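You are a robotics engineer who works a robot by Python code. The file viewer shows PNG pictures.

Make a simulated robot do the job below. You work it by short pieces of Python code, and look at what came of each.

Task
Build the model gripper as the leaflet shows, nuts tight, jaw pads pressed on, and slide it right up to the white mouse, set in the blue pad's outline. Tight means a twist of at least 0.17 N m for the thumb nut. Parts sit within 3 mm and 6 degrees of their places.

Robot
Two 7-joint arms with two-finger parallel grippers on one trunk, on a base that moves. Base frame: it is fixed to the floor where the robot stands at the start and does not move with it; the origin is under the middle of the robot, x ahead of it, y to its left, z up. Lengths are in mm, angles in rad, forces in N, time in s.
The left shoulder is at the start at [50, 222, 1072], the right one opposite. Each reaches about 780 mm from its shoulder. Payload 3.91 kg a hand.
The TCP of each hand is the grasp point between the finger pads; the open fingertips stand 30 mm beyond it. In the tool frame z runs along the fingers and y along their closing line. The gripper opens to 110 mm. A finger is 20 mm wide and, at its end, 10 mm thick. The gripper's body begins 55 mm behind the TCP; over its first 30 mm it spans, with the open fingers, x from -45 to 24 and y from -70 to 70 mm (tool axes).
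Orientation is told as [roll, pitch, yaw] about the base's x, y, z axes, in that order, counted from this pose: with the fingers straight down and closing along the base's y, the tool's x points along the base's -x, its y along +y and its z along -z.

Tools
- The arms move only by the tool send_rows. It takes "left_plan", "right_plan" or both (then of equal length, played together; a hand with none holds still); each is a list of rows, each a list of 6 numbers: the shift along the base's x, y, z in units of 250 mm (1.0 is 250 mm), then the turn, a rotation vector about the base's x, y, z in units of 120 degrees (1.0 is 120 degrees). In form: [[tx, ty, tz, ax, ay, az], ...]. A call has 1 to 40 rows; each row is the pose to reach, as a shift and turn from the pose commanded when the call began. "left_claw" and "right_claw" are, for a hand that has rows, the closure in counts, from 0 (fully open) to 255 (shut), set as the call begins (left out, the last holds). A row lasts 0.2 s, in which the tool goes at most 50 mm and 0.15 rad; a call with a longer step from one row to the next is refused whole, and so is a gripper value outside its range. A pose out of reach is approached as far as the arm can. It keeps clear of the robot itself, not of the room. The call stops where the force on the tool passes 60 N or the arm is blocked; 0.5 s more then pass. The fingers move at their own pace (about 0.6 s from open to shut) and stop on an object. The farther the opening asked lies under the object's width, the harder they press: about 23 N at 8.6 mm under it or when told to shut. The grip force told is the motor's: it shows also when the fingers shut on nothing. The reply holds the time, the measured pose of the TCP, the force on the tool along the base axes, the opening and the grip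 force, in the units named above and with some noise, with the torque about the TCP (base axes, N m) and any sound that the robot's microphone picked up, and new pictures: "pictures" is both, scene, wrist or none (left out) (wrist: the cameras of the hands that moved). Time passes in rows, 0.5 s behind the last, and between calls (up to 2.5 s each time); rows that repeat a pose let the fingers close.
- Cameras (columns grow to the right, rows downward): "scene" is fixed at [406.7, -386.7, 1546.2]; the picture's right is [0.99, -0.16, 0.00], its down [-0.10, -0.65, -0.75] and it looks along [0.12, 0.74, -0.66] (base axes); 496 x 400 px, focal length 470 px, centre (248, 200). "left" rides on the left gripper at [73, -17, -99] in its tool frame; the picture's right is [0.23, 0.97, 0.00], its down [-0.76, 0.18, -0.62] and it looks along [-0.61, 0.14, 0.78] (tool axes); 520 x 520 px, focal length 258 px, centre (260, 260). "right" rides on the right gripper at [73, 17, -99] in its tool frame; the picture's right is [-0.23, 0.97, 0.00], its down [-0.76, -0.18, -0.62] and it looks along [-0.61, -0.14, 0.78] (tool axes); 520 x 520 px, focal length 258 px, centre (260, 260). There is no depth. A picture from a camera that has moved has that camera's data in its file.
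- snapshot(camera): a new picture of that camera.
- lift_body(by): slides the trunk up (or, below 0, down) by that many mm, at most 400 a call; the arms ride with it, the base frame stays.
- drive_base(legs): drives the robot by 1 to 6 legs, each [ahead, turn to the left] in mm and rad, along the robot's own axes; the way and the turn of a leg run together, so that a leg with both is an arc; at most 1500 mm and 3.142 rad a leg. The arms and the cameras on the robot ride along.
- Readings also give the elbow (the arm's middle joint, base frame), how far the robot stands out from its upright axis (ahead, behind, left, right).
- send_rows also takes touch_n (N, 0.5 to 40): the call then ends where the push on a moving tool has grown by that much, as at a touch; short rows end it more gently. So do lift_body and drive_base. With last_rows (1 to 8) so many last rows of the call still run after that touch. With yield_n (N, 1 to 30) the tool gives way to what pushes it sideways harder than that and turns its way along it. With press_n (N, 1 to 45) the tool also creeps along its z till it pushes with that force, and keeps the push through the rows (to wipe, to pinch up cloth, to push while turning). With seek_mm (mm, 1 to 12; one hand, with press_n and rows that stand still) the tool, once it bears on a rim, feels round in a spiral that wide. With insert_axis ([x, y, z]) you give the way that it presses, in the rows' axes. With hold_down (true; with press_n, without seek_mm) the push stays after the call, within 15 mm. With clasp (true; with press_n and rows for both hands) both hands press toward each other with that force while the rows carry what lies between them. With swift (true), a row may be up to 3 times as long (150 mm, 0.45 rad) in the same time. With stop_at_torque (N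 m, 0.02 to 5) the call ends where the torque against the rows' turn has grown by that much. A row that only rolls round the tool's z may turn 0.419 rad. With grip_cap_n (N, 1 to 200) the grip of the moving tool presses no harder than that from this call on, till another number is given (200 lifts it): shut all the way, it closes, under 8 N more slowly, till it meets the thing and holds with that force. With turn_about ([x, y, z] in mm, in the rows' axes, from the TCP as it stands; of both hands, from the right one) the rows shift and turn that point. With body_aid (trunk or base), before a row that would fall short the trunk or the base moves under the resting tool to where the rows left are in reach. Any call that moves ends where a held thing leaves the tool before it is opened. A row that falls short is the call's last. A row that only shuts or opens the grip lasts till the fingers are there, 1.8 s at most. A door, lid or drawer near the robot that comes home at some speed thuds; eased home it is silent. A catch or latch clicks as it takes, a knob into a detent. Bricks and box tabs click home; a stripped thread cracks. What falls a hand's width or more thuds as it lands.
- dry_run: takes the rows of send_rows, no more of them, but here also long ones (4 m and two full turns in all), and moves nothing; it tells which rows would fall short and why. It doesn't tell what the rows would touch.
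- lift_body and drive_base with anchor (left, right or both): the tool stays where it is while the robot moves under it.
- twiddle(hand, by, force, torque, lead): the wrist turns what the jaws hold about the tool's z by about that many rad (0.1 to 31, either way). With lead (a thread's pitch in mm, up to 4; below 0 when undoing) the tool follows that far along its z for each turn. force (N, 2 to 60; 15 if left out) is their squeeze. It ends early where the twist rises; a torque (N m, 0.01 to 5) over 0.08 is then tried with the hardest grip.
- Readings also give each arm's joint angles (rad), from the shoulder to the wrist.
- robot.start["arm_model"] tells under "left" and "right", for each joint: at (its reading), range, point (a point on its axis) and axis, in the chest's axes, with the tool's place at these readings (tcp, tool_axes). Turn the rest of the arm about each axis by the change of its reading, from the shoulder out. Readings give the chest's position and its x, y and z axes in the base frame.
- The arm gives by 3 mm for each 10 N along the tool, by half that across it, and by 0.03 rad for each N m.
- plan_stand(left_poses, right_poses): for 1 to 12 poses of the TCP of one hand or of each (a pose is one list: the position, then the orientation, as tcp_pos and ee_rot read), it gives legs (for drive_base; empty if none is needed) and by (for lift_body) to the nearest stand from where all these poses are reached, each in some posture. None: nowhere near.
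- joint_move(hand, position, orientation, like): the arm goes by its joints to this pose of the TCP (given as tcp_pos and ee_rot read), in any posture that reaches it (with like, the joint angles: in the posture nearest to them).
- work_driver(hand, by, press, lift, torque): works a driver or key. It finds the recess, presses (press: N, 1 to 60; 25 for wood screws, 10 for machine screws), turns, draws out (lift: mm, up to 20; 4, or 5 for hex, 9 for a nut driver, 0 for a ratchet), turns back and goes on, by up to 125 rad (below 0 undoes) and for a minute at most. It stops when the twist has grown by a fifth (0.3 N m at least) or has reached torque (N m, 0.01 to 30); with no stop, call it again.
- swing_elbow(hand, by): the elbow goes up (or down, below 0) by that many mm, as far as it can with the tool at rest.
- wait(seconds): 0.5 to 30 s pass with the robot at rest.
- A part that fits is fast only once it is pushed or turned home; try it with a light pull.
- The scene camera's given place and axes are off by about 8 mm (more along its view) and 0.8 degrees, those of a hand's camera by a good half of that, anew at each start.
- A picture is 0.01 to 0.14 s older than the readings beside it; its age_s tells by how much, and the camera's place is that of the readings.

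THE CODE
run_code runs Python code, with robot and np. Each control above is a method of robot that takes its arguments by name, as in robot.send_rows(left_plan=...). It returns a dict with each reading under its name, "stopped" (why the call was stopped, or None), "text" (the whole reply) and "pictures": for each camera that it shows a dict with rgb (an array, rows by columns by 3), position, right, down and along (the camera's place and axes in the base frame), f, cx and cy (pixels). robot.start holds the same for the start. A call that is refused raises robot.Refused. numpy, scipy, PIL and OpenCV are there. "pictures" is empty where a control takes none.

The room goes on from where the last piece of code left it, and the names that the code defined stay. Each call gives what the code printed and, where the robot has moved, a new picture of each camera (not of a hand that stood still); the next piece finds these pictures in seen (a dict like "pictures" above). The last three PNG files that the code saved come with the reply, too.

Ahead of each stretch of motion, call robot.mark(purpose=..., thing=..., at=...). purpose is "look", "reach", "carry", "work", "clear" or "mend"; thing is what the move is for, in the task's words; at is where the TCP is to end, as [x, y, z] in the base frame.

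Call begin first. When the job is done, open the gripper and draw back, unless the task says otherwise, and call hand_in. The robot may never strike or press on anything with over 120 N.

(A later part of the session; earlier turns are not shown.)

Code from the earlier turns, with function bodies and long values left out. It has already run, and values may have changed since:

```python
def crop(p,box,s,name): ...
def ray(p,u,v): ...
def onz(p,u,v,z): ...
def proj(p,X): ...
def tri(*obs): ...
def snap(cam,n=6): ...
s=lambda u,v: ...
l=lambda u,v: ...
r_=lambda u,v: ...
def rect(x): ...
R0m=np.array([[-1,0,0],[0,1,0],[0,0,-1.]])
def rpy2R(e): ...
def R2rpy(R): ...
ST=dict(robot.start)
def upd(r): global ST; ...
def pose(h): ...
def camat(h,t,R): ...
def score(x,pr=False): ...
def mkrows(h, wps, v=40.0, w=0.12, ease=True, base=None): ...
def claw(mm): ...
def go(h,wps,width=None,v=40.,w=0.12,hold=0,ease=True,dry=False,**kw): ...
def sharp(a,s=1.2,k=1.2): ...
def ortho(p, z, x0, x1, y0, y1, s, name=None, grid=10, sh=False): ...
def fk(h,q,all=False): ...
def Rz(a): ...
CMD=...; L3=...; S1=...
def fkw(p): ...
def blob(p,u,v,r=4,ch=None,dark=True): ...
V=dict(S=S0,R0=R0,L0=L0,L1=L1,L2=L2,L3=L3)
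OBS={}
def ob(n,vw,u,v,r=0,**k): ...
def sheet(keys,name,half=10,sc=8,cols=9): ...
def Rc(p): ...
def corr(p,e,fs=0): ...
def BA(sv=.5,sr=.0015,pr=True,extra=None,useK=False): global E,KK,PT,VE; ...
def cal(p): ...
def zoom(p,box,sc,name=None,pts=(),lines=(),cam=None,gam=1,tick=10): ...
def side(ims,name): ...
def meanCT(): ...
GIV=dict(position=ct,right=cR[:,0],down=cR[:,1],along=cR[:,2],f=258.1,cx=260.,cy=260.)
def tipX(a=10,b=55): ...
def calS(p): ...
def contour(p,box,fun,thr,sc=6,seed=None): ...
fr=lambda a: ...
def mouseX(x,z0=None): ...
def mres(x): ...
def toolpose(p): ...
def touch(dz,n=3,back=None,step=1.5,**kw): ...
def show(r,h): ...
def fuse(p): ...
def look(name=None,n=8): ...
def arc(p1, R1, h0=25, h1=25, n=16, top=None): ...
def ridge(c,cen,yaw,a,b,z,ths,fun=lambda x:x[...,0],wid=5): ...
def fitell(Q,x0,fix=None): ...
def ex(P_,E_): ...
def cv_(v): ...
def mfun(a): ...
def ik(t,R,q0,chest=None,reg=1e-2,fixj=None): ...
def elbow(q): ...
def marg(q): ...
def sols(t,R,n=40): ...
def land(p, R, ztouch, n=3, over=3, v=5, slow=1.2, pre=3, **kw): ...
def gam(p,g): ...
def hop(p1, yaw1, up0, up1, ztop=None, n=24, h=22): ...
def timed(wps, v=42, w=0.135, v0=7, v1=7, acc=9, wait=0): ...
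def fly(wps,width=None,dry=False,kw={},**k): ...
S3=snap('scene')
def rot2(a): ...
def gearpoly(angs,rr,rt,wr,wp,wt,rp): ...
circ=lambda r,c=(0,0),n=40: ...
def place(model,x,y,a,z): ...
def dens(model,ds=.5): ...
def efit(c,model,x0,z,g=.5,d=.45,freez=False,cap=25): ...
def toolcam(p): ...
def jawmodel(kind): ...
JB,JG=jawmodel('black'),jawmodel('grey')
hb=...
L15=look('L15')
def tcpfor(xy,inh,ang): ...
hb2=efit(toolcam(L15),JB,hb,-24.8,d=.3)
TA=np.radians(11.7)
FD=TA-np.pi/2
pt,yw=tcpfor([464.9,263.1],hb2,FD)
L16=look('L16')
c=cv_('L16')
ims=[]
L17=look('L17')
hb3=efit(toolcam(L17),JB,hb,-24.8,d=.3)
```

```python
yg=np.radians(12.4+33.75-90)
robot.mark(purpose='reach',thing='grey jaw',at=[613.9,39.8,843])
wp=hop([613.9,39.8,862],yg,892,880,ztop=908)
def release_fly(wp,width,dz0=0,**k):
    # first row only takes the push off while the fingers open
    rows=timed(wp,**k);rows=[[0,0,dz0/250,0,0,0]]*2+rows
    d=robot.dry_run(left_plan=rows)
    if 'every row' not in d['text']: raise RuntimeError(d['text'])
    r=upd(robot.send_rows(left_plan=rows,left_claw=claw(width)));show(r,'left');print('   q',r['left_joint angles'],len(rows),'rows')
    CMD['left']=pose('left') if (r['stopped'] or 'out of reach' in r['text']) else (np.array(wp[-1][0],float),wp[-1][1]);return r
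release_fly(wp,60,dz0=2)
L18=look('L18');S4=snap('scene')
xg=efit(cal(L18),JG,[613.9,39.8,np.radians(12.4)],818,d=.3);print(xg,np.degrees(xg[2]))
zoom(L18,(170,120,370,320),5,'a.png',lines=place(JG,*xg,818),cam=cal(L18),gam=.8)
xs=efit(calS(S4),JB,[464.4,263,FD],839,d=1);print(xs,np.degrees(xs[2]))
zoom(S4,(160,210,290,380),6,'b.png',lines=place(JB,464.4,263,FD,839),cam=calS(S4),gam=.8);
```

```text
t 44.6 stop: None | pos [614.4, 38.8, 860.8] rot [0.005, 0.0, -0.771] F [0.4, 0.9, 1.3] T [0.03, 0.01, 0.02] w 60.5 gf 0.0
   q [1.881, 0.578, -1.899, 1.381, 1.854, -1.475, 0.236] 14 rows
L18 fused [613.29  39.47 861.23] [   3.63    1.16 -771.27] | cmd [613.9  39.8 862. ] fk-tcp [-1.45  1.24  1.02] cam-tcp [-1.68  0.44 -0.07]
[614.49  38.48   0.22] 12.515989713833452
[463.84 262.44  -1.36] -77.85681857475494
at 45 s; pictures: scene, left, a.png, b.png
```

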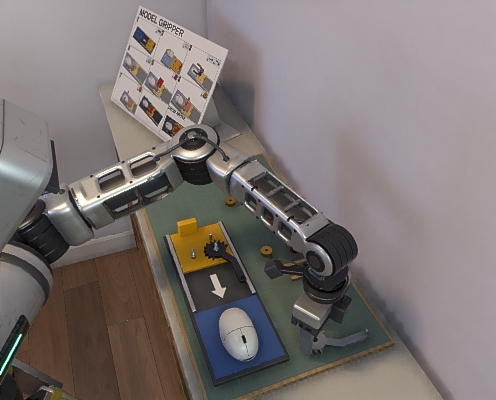

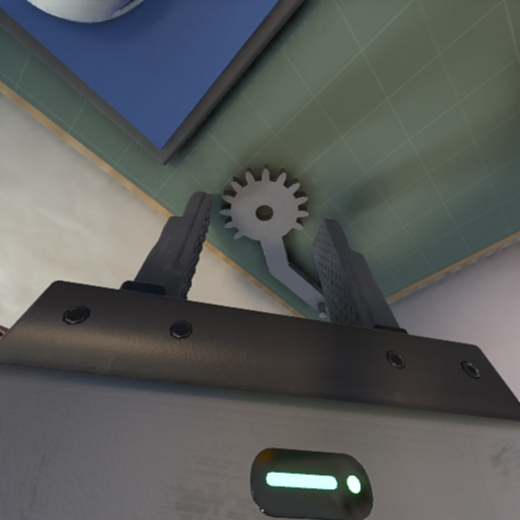

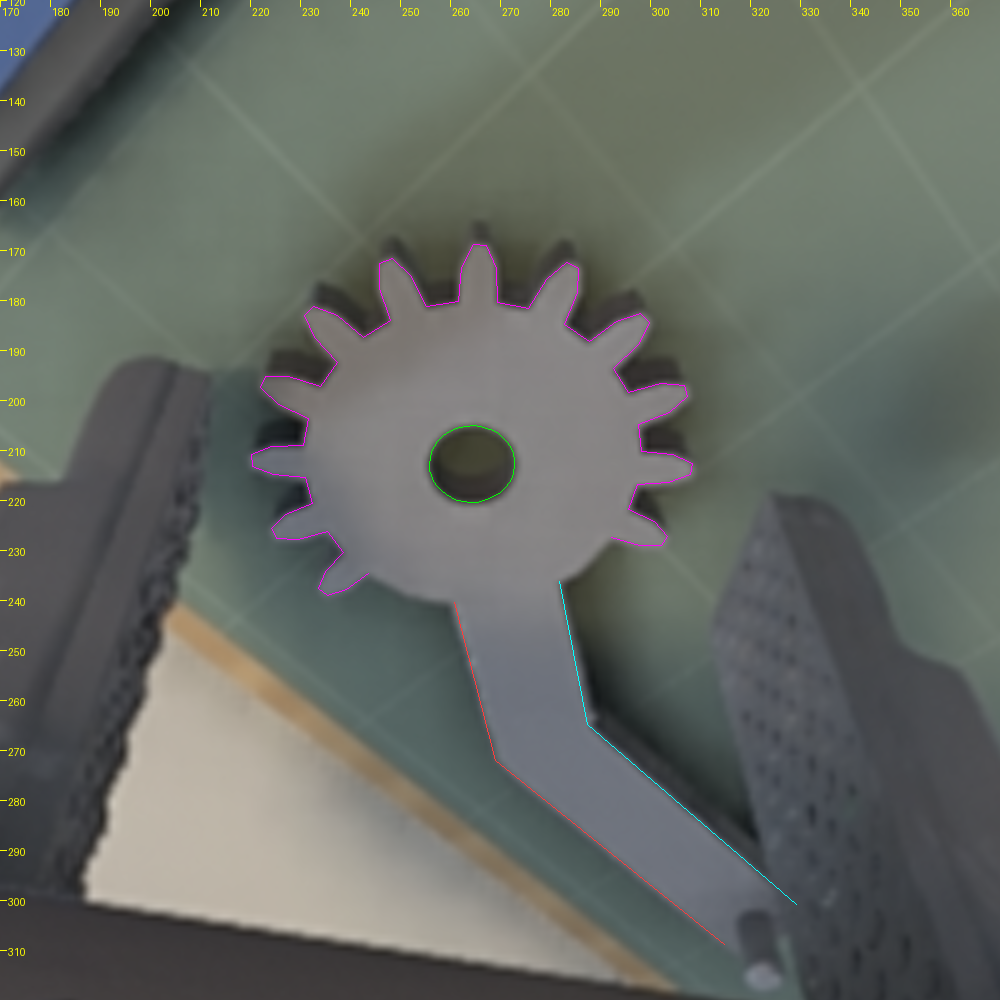

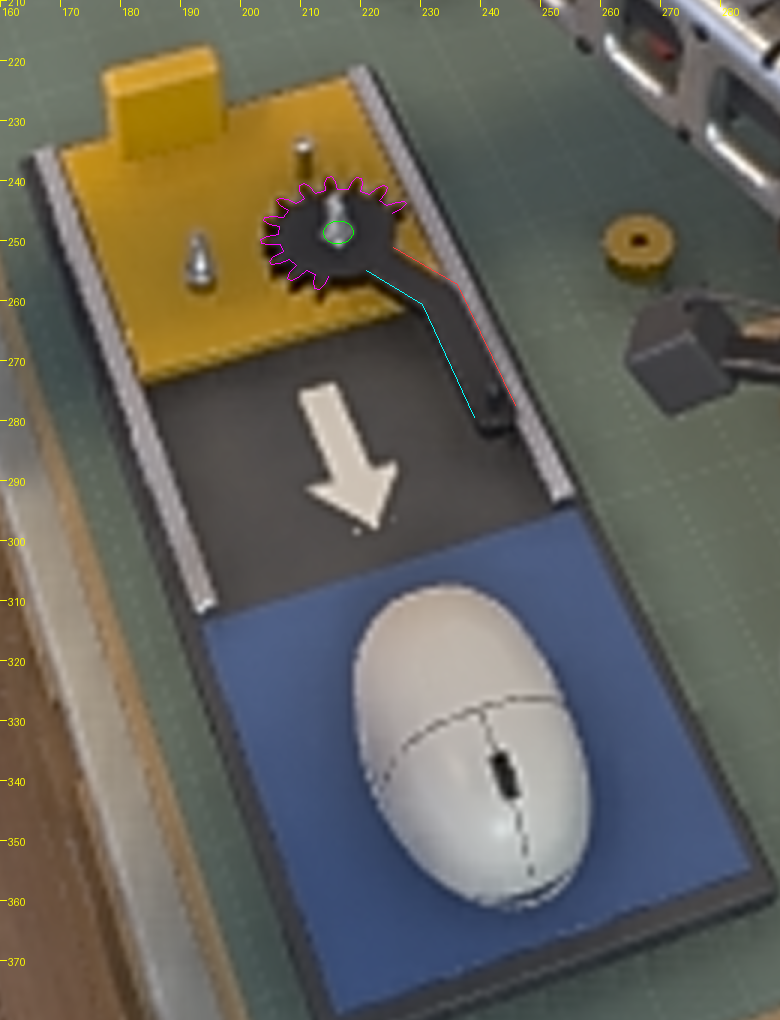

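```python
fly([([614.6,39.2,843.5],Rz(yg+.005))],v=5,v0=5,v1=3,kw=dict(touch_n=4))
L19=look('L19')
if not ST['stopped']:
    r=go('left',[CMD['left']],width=40,hold=1)
    L20=look('L20')
    hg=efit(toolcam(L20),JG,[0,0,np.radians(56.25)],-24.5,d=.3,freez=True);print(hg,np.degrees(hg[2]))
    zoom(L20,(170,140,370,330),6,'b.png',lines=place(JG,*hg),cam=toolcam(L20),gam=.7)
```

```text
t 46.0 stop: None | pos [614.8, 39.2, 843.2] rot [0.005, 0.0, -0.764] F [-0.4, -0.6, -0.2] T [-0.02, -0.02, 0.01] w 60.5 gf 0.2
   q [1.847, 0.579, -1.906, 1.384, 1.831, -1.443, 0.25] 5 rows
L19 fused [614.2   39.56 843.35] [   3.17    0.75 -762.58] | cmd [614.6  39.2 843.5] fk-tcp [-0.68  1.04  0.29] cam-tcp [-1.08 -0.37  0.08]
t 46.8 stop: None | pos [614.8, 39.3, 843.1] rot [0.002, 0.0, -0.761] F [-0.5, -0.7, -0.3] T [0.01, -0.02, -0.03] w 51.0 gf 23.0
   extra {'left_mean force': [0.13, 0.02, 0.16], 'right_mean force': [0.04, 0.28, 0.09]}
L20 fused [614.19  39.58 843.29] [   2.12    0.78 -761.61] | cmd [614.6  39.2 843.5] fk-tcp [-0.68  0.94  0.39] cam-tcp [-1.12 -0.49  0.07]
[  0.25   0.1    0.98 -23.43] 56.00095675040685
at 47 s; pictures: scene, left, b.png
```

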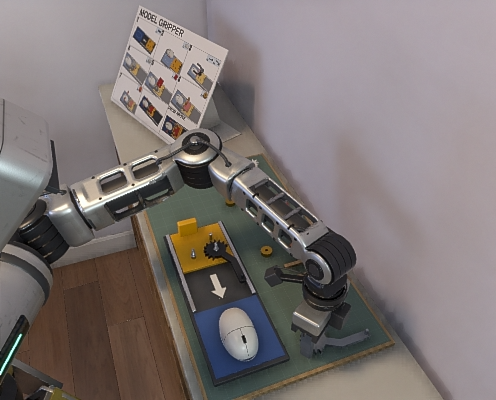

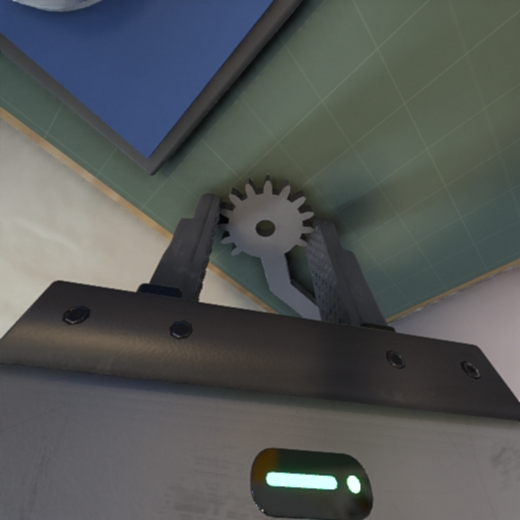

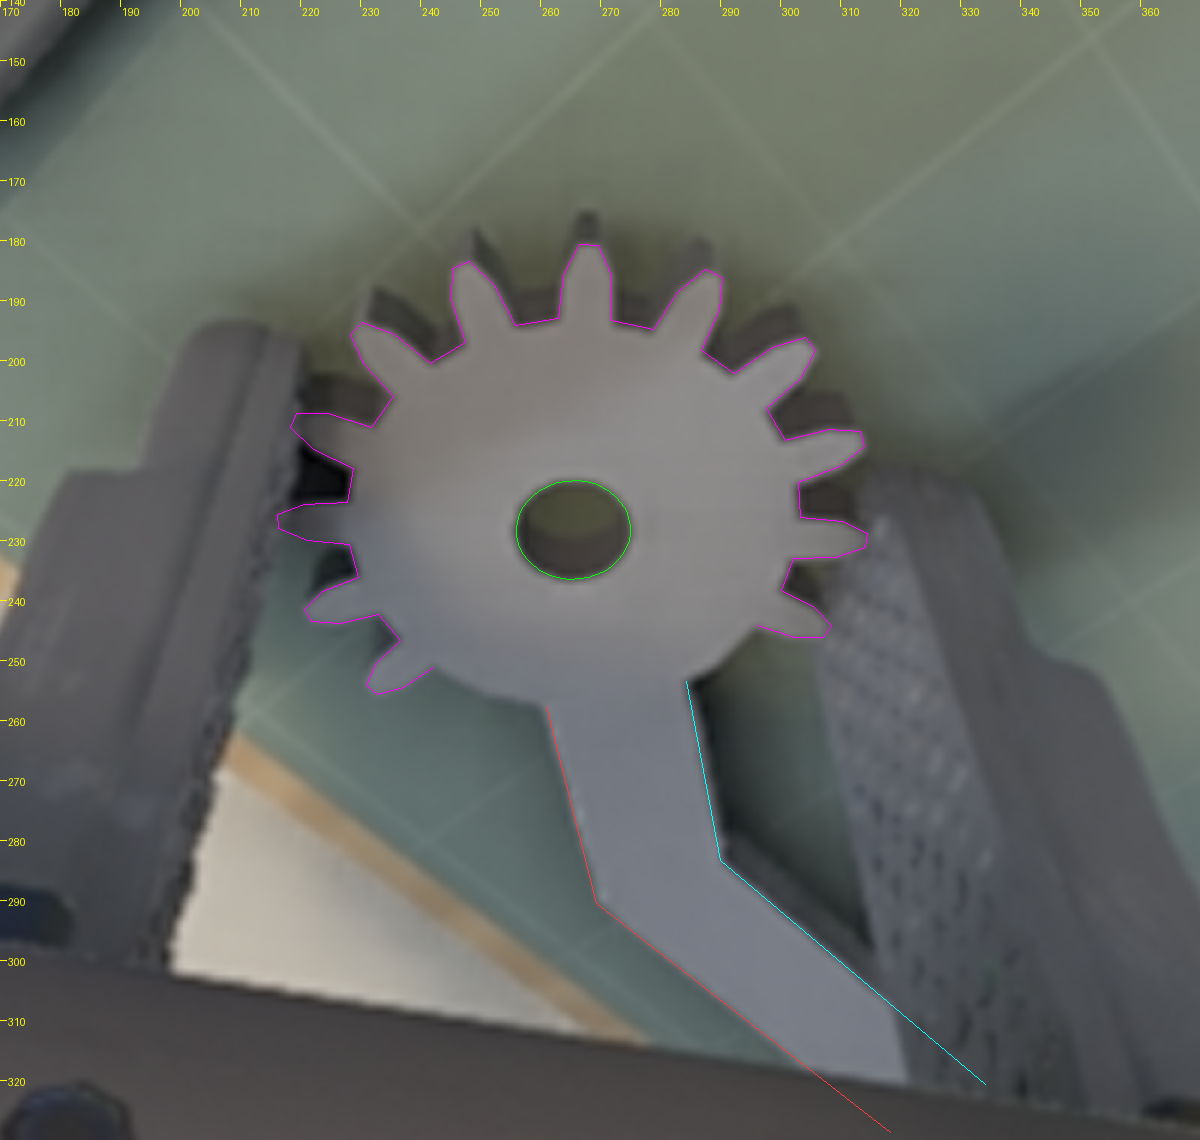

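```python
hg=efit(toolcam(L20),JG,hg,-24.0,d=.3)
pt,yw=tcpfor([416.6,253.3],hg,FD);print(hg,pt,np.degrees(yw))
robot.mark(purpose='carry',thing='grey jaw',at=[float(pt[0]),float(pt[1]),865])
fly(hop(np.r_[pt,892],yw,856,897,ztop=925),v0=6)
L21=look('L21')
c=cal(L21)
hg2=efit(toolcam(L21),JG,hg,-24.0,d=.3);print(hg2,np.degrees(hg2[2]))
xb=efit(c,JB,[464.4,263,FD],839,d=.3,freez=True);print(xb,np.degrees(xb[2]))
zoom(L21,(130,40,420,320),5,'a.png',pts=[PT['postF'],PT['pin'],PT['postN']],lines=place(JB,*xb),cam=c,gam=.8);
```

```text
[0.55 0.17 0.98] [416.86 253.82] -134.24551607844936
t 50.6 stop: None | pos [415.5, 254.5, 890.6] rot [0.004, 0.004, -2.342] F [-0.1, -0.5, -1.3] T [0.01, 0.0, -0.01] w 51.0 gf 22.8
   q [2.084, 1.602, -1.738, 2.327, 1.796, -1.827, -1.325] 17 rows
L21 fused [415.48 254.23 891.66] [    4.27     3.63 -2342.33] | cmd [416.86 253.82 892.  ] fk-tcp [ 0.01 -0.18  1.9 ] cam-tcp [-0.1  -0.66  0.81]
[0.44 0.17 0.98] 55.96127738790233
[463.3  262.76  -1.36 838.83] -77.82950974305511
at 51 s; pictures: scene, left, a.png
```

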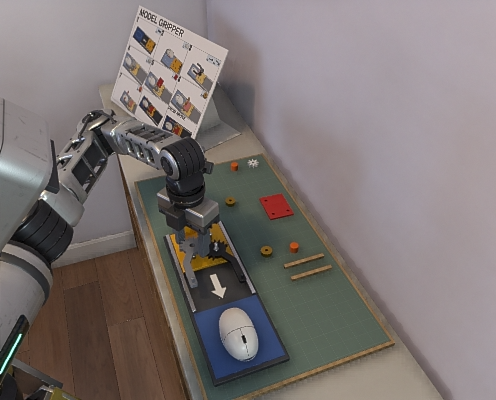

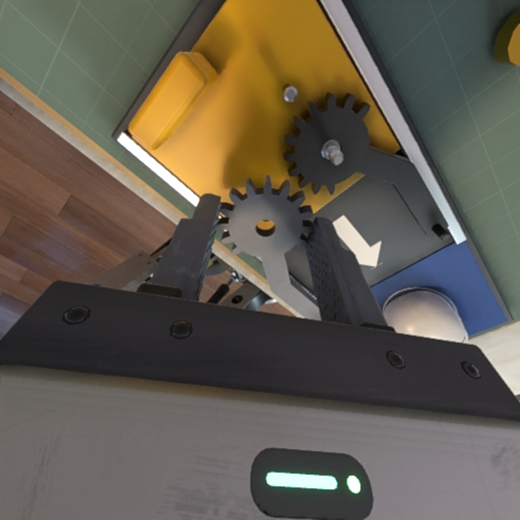

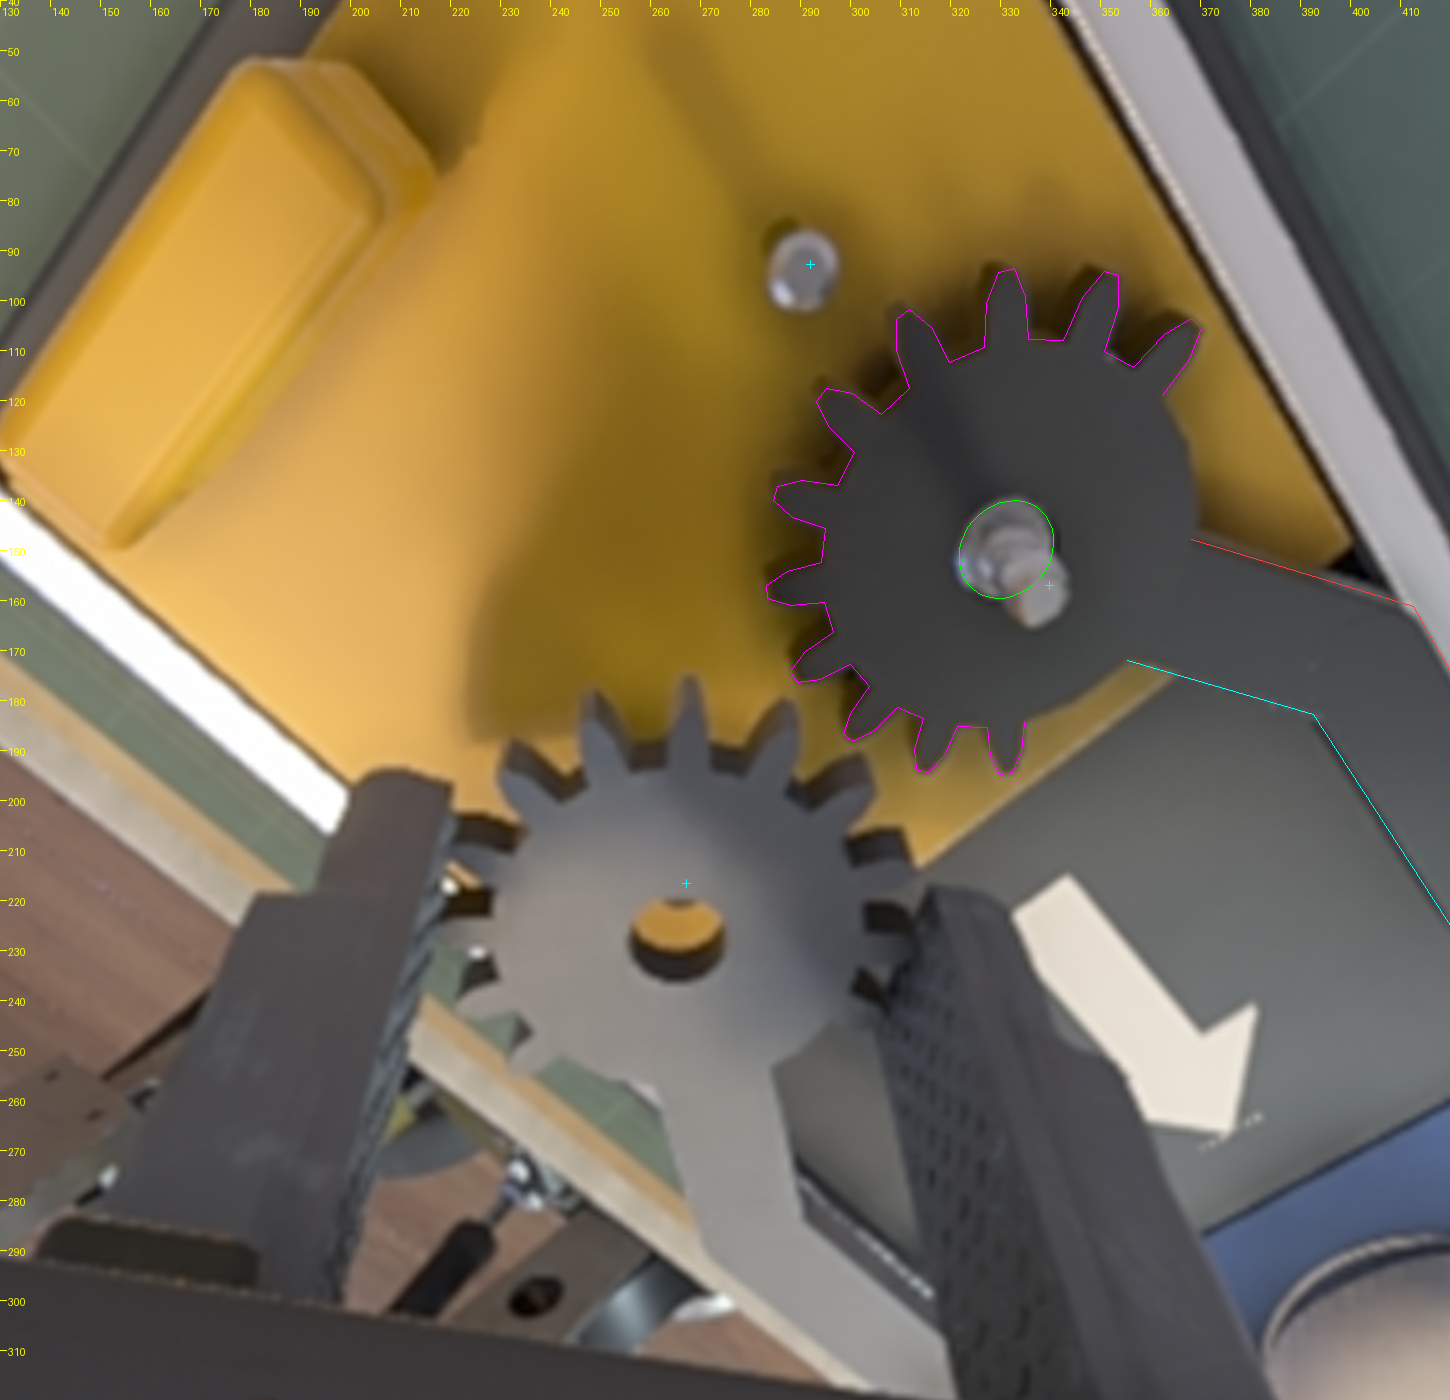

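```python
ob('postF','L21',337.3,159.0);ob('pin','L21',291.0,94.2);ob('yelFN','L16',110.6,184.2)
BA(sv=.45,sr=.0012,extra=ex,pr=0)
for n in('postN','postF','pin','yelFN'):print(n,PT[n])
def truetcp(v):
    p=V[v];c=cv_(v);g=corr(GIV,E['L']);R=Rc(c)@Rc(g).T;return c['position']-R@g['position'],R
tt,RR=truetcp('L21');print(tt,R2rpy(RR))
hole=tt+RR@R0m@np.r_[hg2[:2],-31];dl=PT['postN'][:2]-hole[:2];print(hole,dl)
assert np.linalg.norm(dl)<2
pt=CMD['left'][0][:2]+dl
r=land(pt,Rz(yw),865,n=6,pre=9,over=3,slow=1.5)
L22=look('L22')
hg3=efit(toolcam(L22),JG,hg,-24.0,d=.3);print(hg3,np.degrees(hg3[2]))
zoom(L22,(170,100,420,320),6,'a.png',gam=.8);
```

```text
postN [416.24 253.3  855.22]
postF [463.85 263.22 854.81]
pin [456.39 299.17 848.17]
yelFN [393.69 218.04 831.12]
[415.97 254.28 891.74] [ 0.    0.   -2.34]
[415.97 253.84 860.74] [ 0.28 -0.54]
t 53.2 stop: None | pos [417.1, 253.1, 862.2] rot [0.0, 0.002, -2.339] F [-2.4, 0.6, 2.7] T [0.06, 0.12, 0.0] w 51.0 gf 23.0
L22 fused [416.22 253.49 862.92] [    0.05     2.15 -2340.71] | cmd [417.14 253.28 862.  ] fk-tcp [-0.7   0.5   2.03] cam-tcp [-2.06  0.59 -0.61]
[0.4  0.23 0.98] 56.03672422112257
at 53 s; pictures: scene, left, a.png
```

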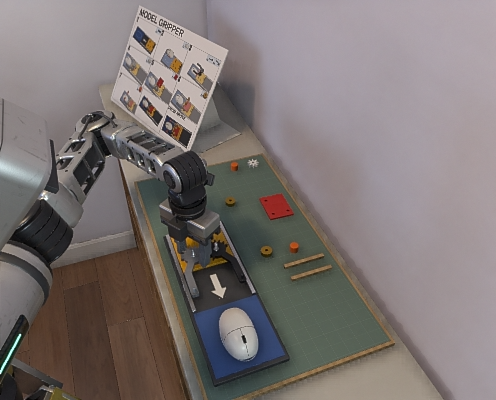

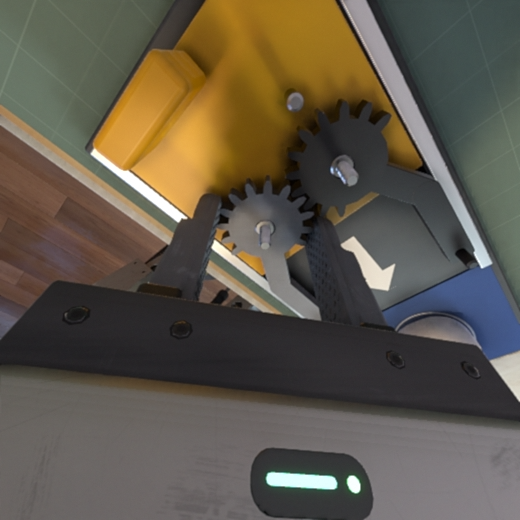

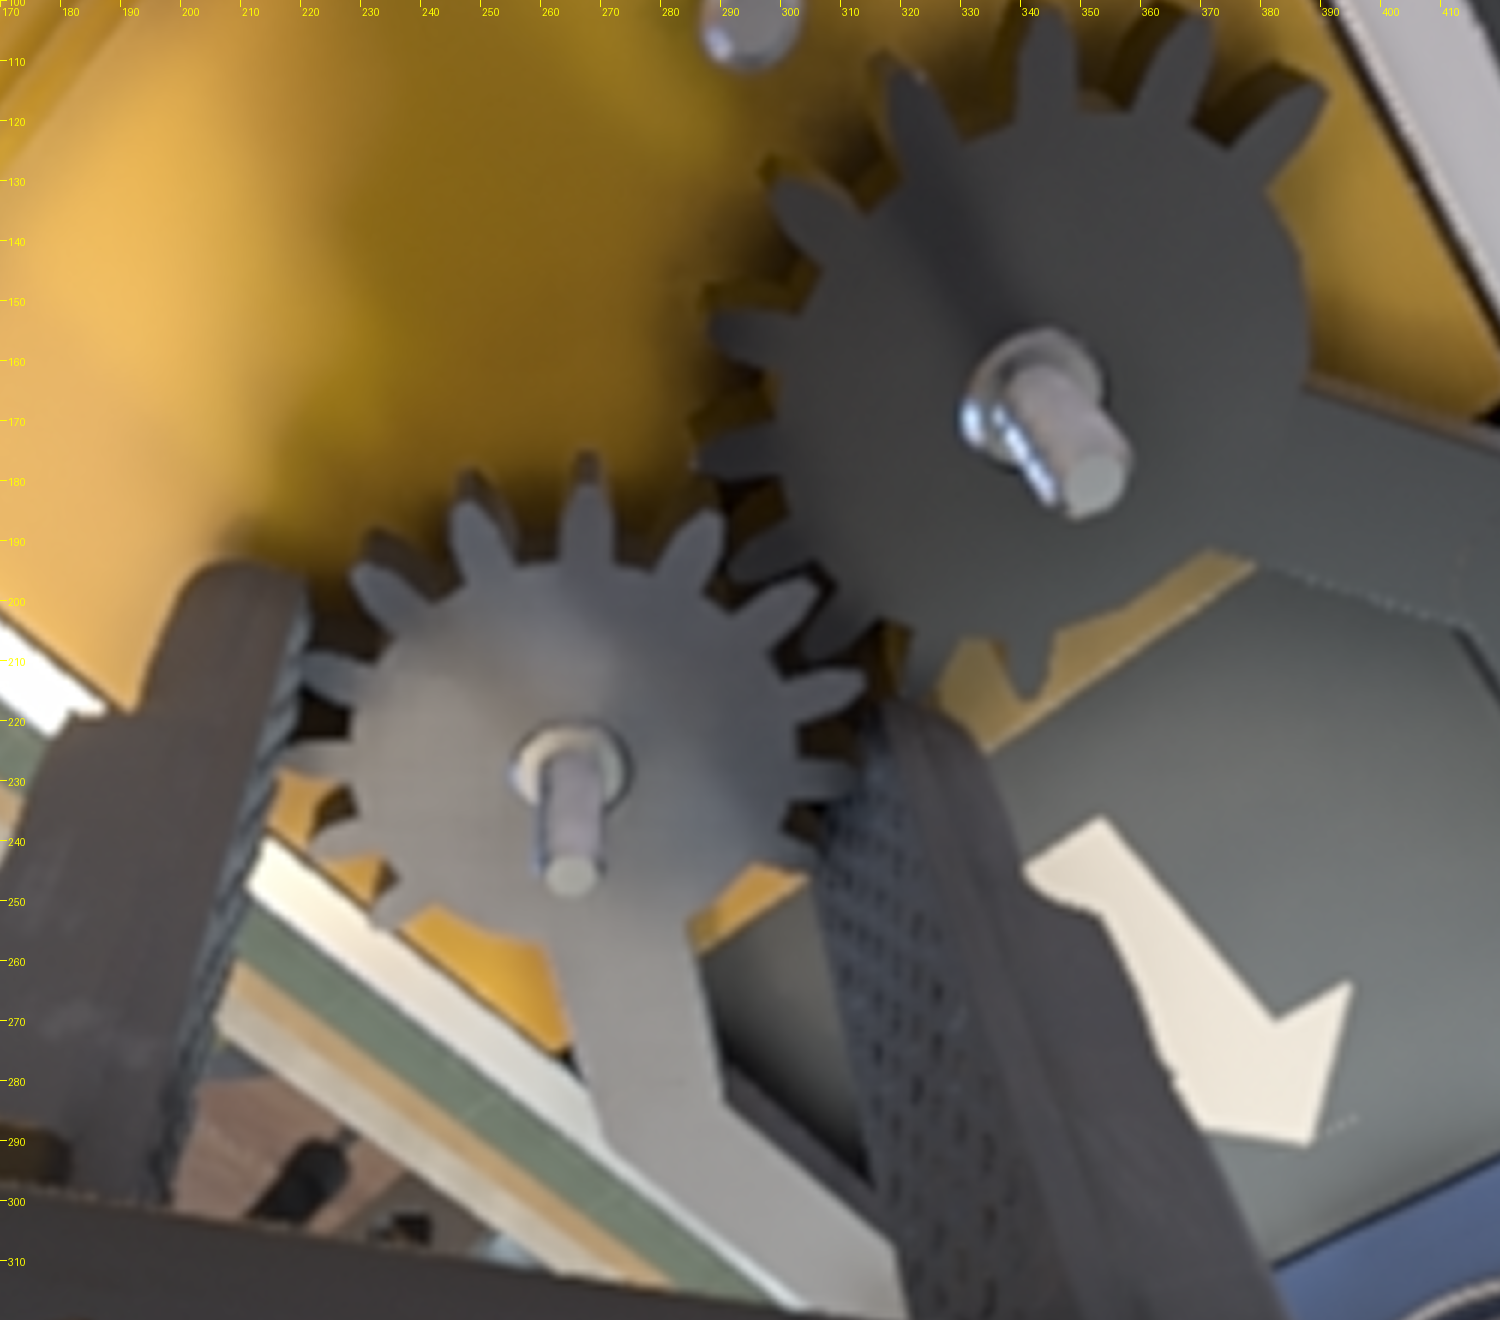

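```python
Rn=snap('right');cRn=corr(Rn,E['R'])
zoom(Rn,(270,80,520,330),4,'a.png');
en=np.array([np.cos(TA),np.sin(TA),0])
print('pinion',PT['pinion']@en,'mat edge',PT['matFR']@en)
for v,uv in(('L3',(160,239.5)),('L3',(352,272.5)),('L3',(5,211)),('L1',(180,157)),('L1',(5,115)),('L4',(190,297))):
    print(v,onz(cv_(v),*uv,802)@en)
PN=[np.r_[gearpoly(np.arange(8)*45.,8.3,14.6,1.8,1.85,.65,12),gearpoly([0],8.3,14.6,1.8,1.85,.65,12)[:1]],circ(3.1)]
xp=efit(cv_('L3'),PN,[593.7,571.7,np.radians(-3)],818.2,d=.5);print(xp,np.degrees(xp[2]))
side([zoom(L3,(288,218,320,250),15,lines=place(PN,*xp,818.2),cam=cv_('L3')),zoom(S1,(170,5,270,155),6)],'b.png')
side([zoom(S3,(270,170,380,320),6),zoom(S4,(255,220,375,370),6)],'c.png')
```

```text
pinion 697.0034378955494 mat edge 735.2356719527644
L3 762.3134619444986
L3 758.9865859379804
L3 761.4485195409312
L1 755.7761400448156
L1 762.1394500864533
L4 760.1873332038275
[593.54 571.88  -0.05] -3.0104191244479637
at 53 s; pictures: a.png, b.png, c.png
```

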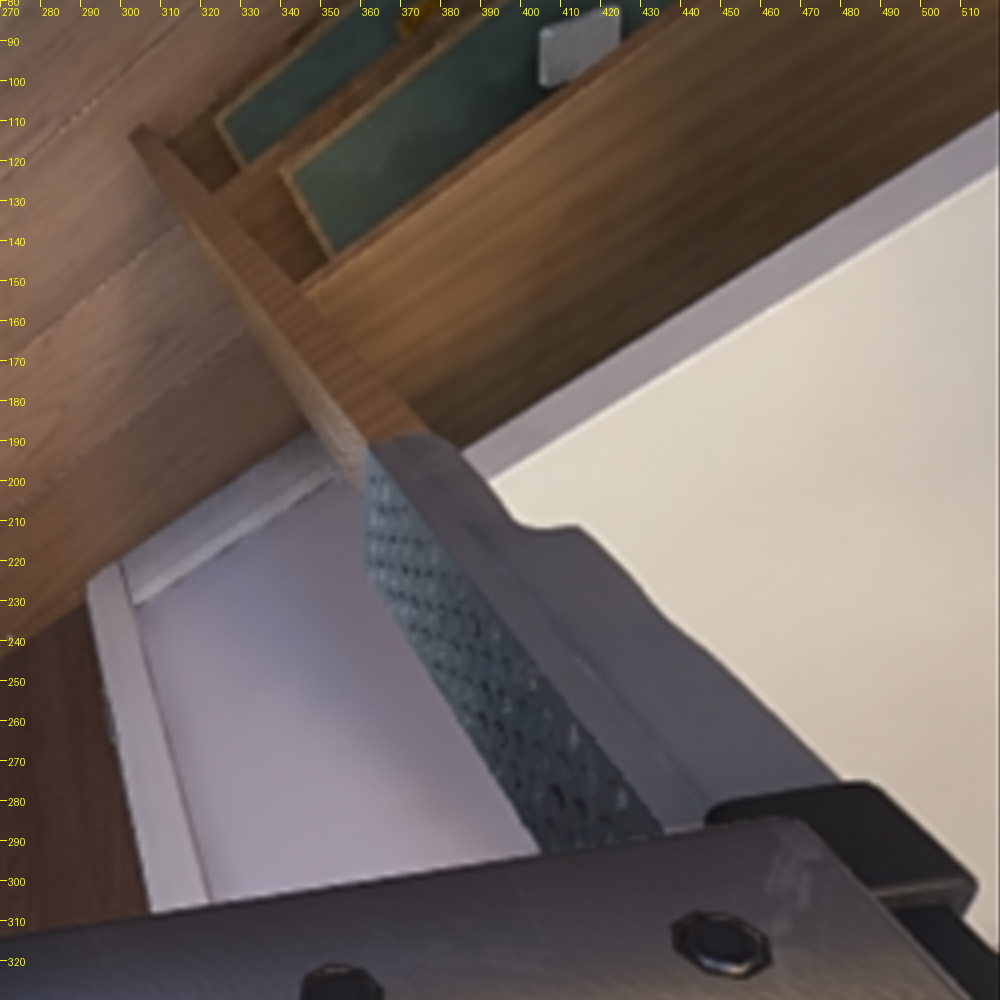

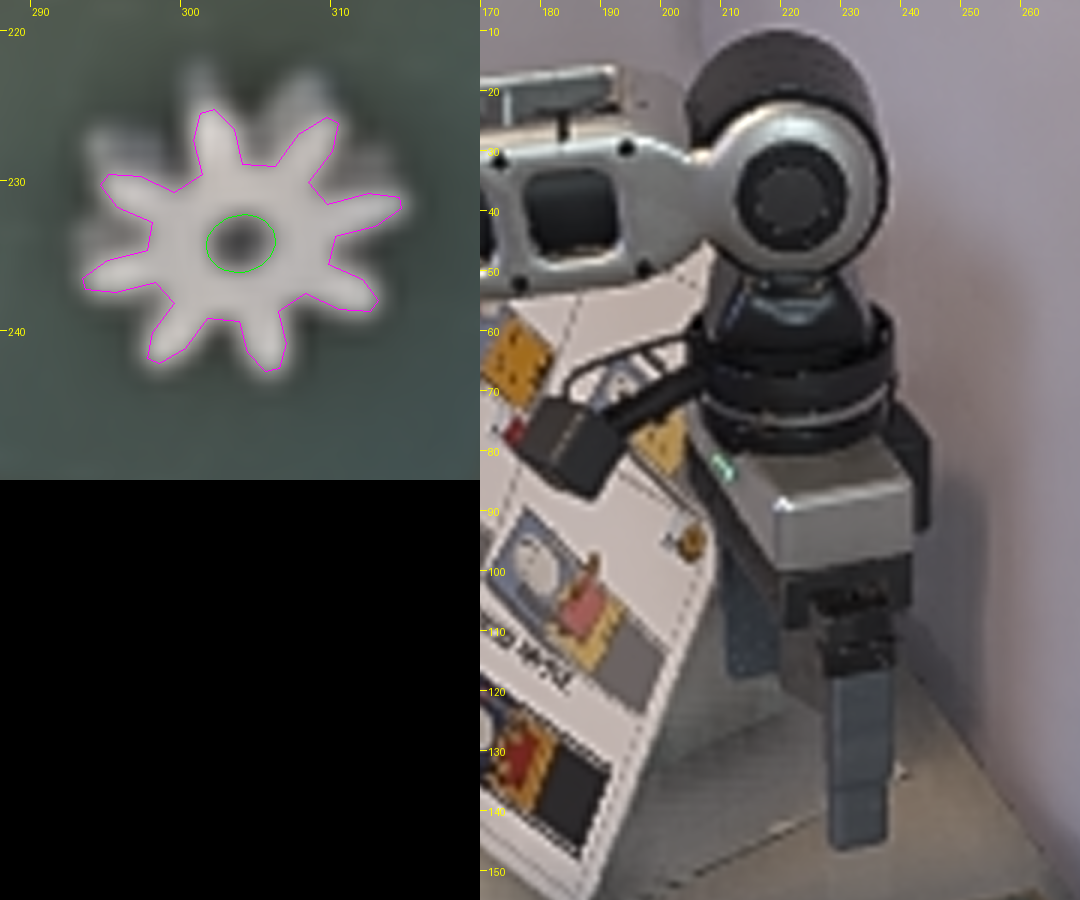

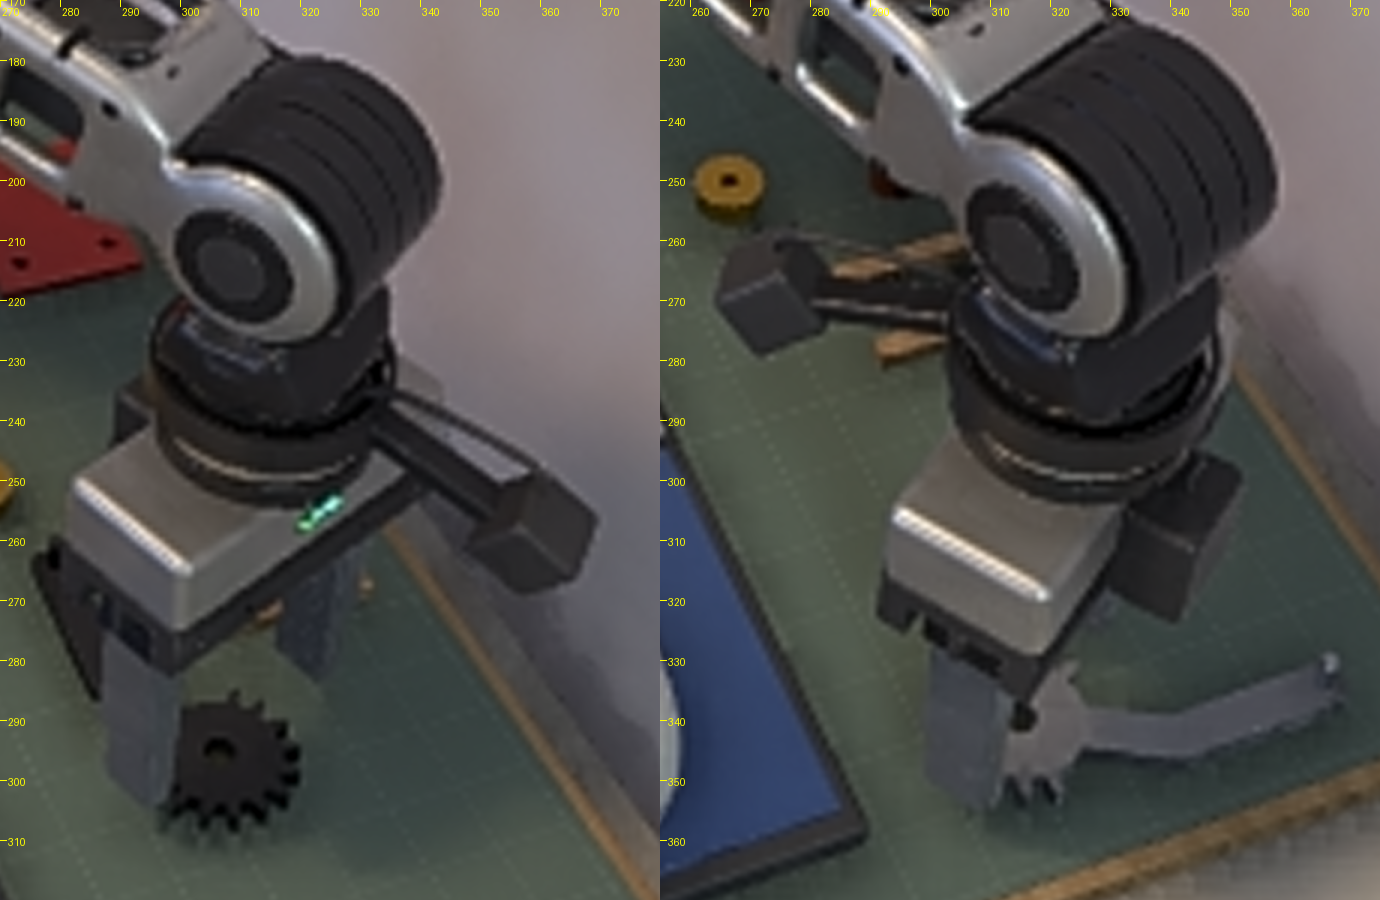

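```python
robot.mark(purpose='reach',thing='white pinion',at=[593.6,571.8,843])
release_fly(hop([593.6,571.8,860],np.radians(-3),898,885,ztop=925),57,dz0=1)
L23=look('L23');S5=snap('scene')
hp=efit(toolcam(L23),PN,[0,0,0],818.5-L23['T'][0][2],d=.3);print(hp,np.degrees(hp[2]))
xp=efit(cal(L23),PN,xp,818.5,d=.3);print(xp,np.degrees(xp[2]))
zoom(L23,(215,165,315,255),10,'a.png',lines=place(PN,*xp,818.5),cam=cal(L23))
for J,x0 in((JB,[464,263.2,FD]),(JG,[416.3,253.3,FD])):
    xs=efit(calS(S5),J,x0,839,d=1);print(xs,np.degrees(xs[2]))
zoom(S5,(160,210,270,320),9,'b.png',gam=.8);
```

```text
t 58.7 stop: None | pos [594.5, 570.9, 859.2] rot [0.004, 0.003, -0.055] F [0.6, -0.1, 0.4] T [-0.01, 0.03, -0.02] w 57.3 gf 0.1
   q [1.84, 1.253, -1.812, 0.572, 1.599, -1.651, -0.483] 25 rows
L23 fused [593.87 571.34 859.66] [  3.68   3.8  -55.29] | cmd [593.6 571.8 860. ] fk-tcp [-0.75  0.98  1.13] cam-tcp [-1.07  0.02 -0.13]
[0.09 0.85 0.01] 0.36852937062417923
[593.86 572.34  -0.05] -2.8300233819415523
[463.61 262.51  -1.36] -77.82152568480257
[416.48 253.17  -1.37] -78.45909105984849
at 59 s; pictures: scene, left, a.png, b.png
```

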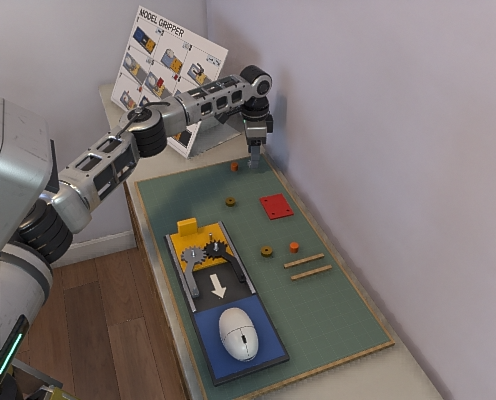

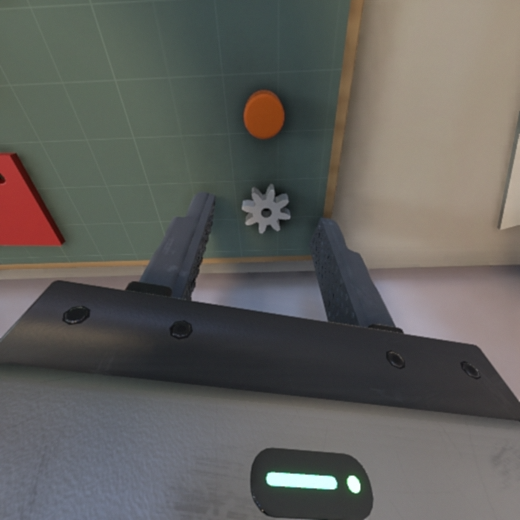

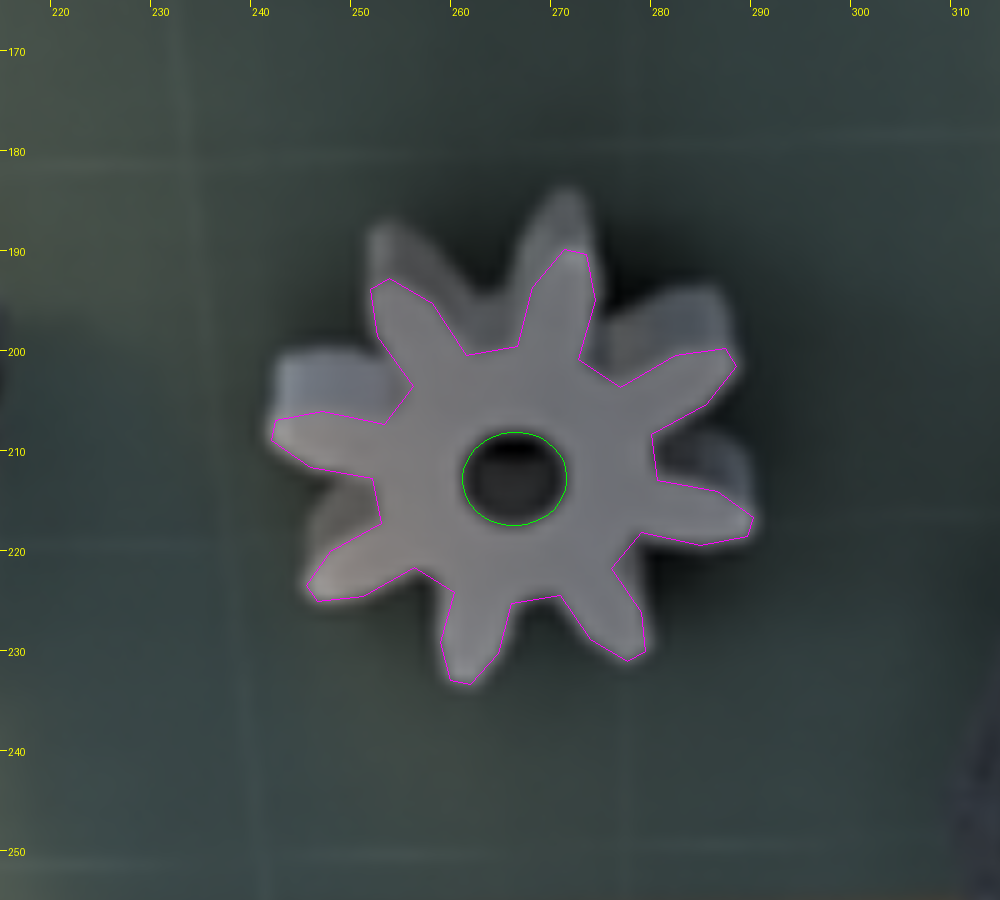

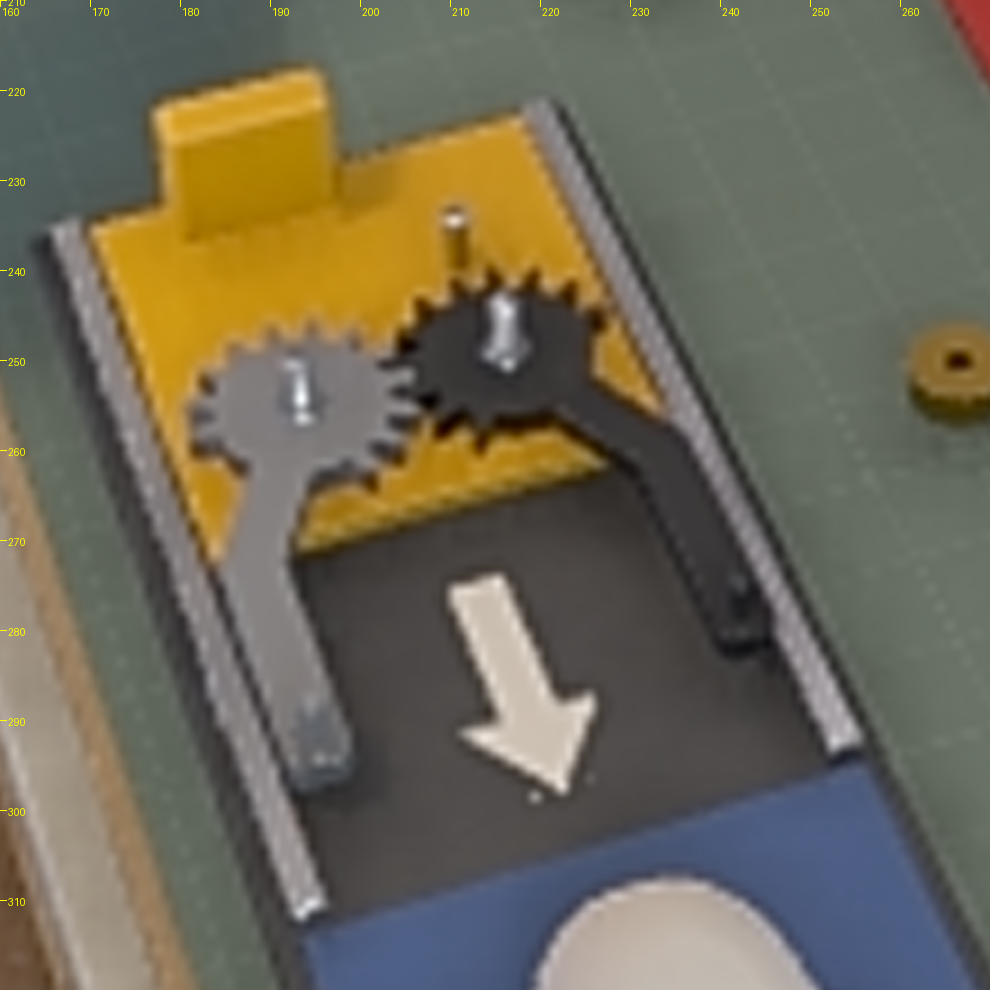

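```python
fly([([593.7,572.5,843.0],Rz(np.radians(-2.7)))],width=38,v=5,v0=4,v1=3,kw=dict(touch_n=4))
L24=look('L24')
if not ST['stopped']:
    r=go('left',[CMD['left']],width=19,hold=1)
    L25=look('L25')
    zp=818.7-L25['T'][0][2]
    hp=efit(toolcam(L25),PN,[0,0,0],zp,d=.3);print(hp,np.degrees(hp[2]),zp)
    zoom(L25,(205,175,325,275),9,'b.png',lines=place(PN,*hp,zp),cam=toolcam(L25),gam=.7)
```

```text
t 60.0 stop: None | pos [593.6, 572.6, 841.7] rot [0.003, 0.003, -0.047] F [-1.6, 0.2, -0.2] T [-0.01, 0.0, 0.01] w 38.2 gf 0.1
   q [1.785, 1.262, -1.803, 0.581, 1.625, -1.613, -0.473] 5 rows
L24 fused [593.46 572.7  842.37] [  2.82   4.24 -47.13] | cmd [593.7 572.5 843. ] fk-tcp [-0.25  0.13  1.63] cam-tcp [-0.1   0.15 -0.16]
t 60.7 stop: None | pos [593.8, 572.5, 841.7] rot [0.001, 0.003, -0.047] F [-0.4, 0.0, 0.6] T [0.0, 0.01, 0.02] w 28.4 gf 20.2
   extra {'left_mean force': [0.02, -0.23, 0.17], 'right_mean force': [0.05, -0.08, 0.29]}
L25 fused [593.63 572.46 842.4 ] [  1.8    3.65 -47.21] | cmd [593.7 572.5 843. ] fk-tcp [-0.33 -0.09  1.68] cam-tcp [-0.08  0.02 -0.15]
[-0.03  0.22 -0.01] -0.3371397117075316 -23.69631762978679
at 61 s; pictures: scene, left, b.png
```

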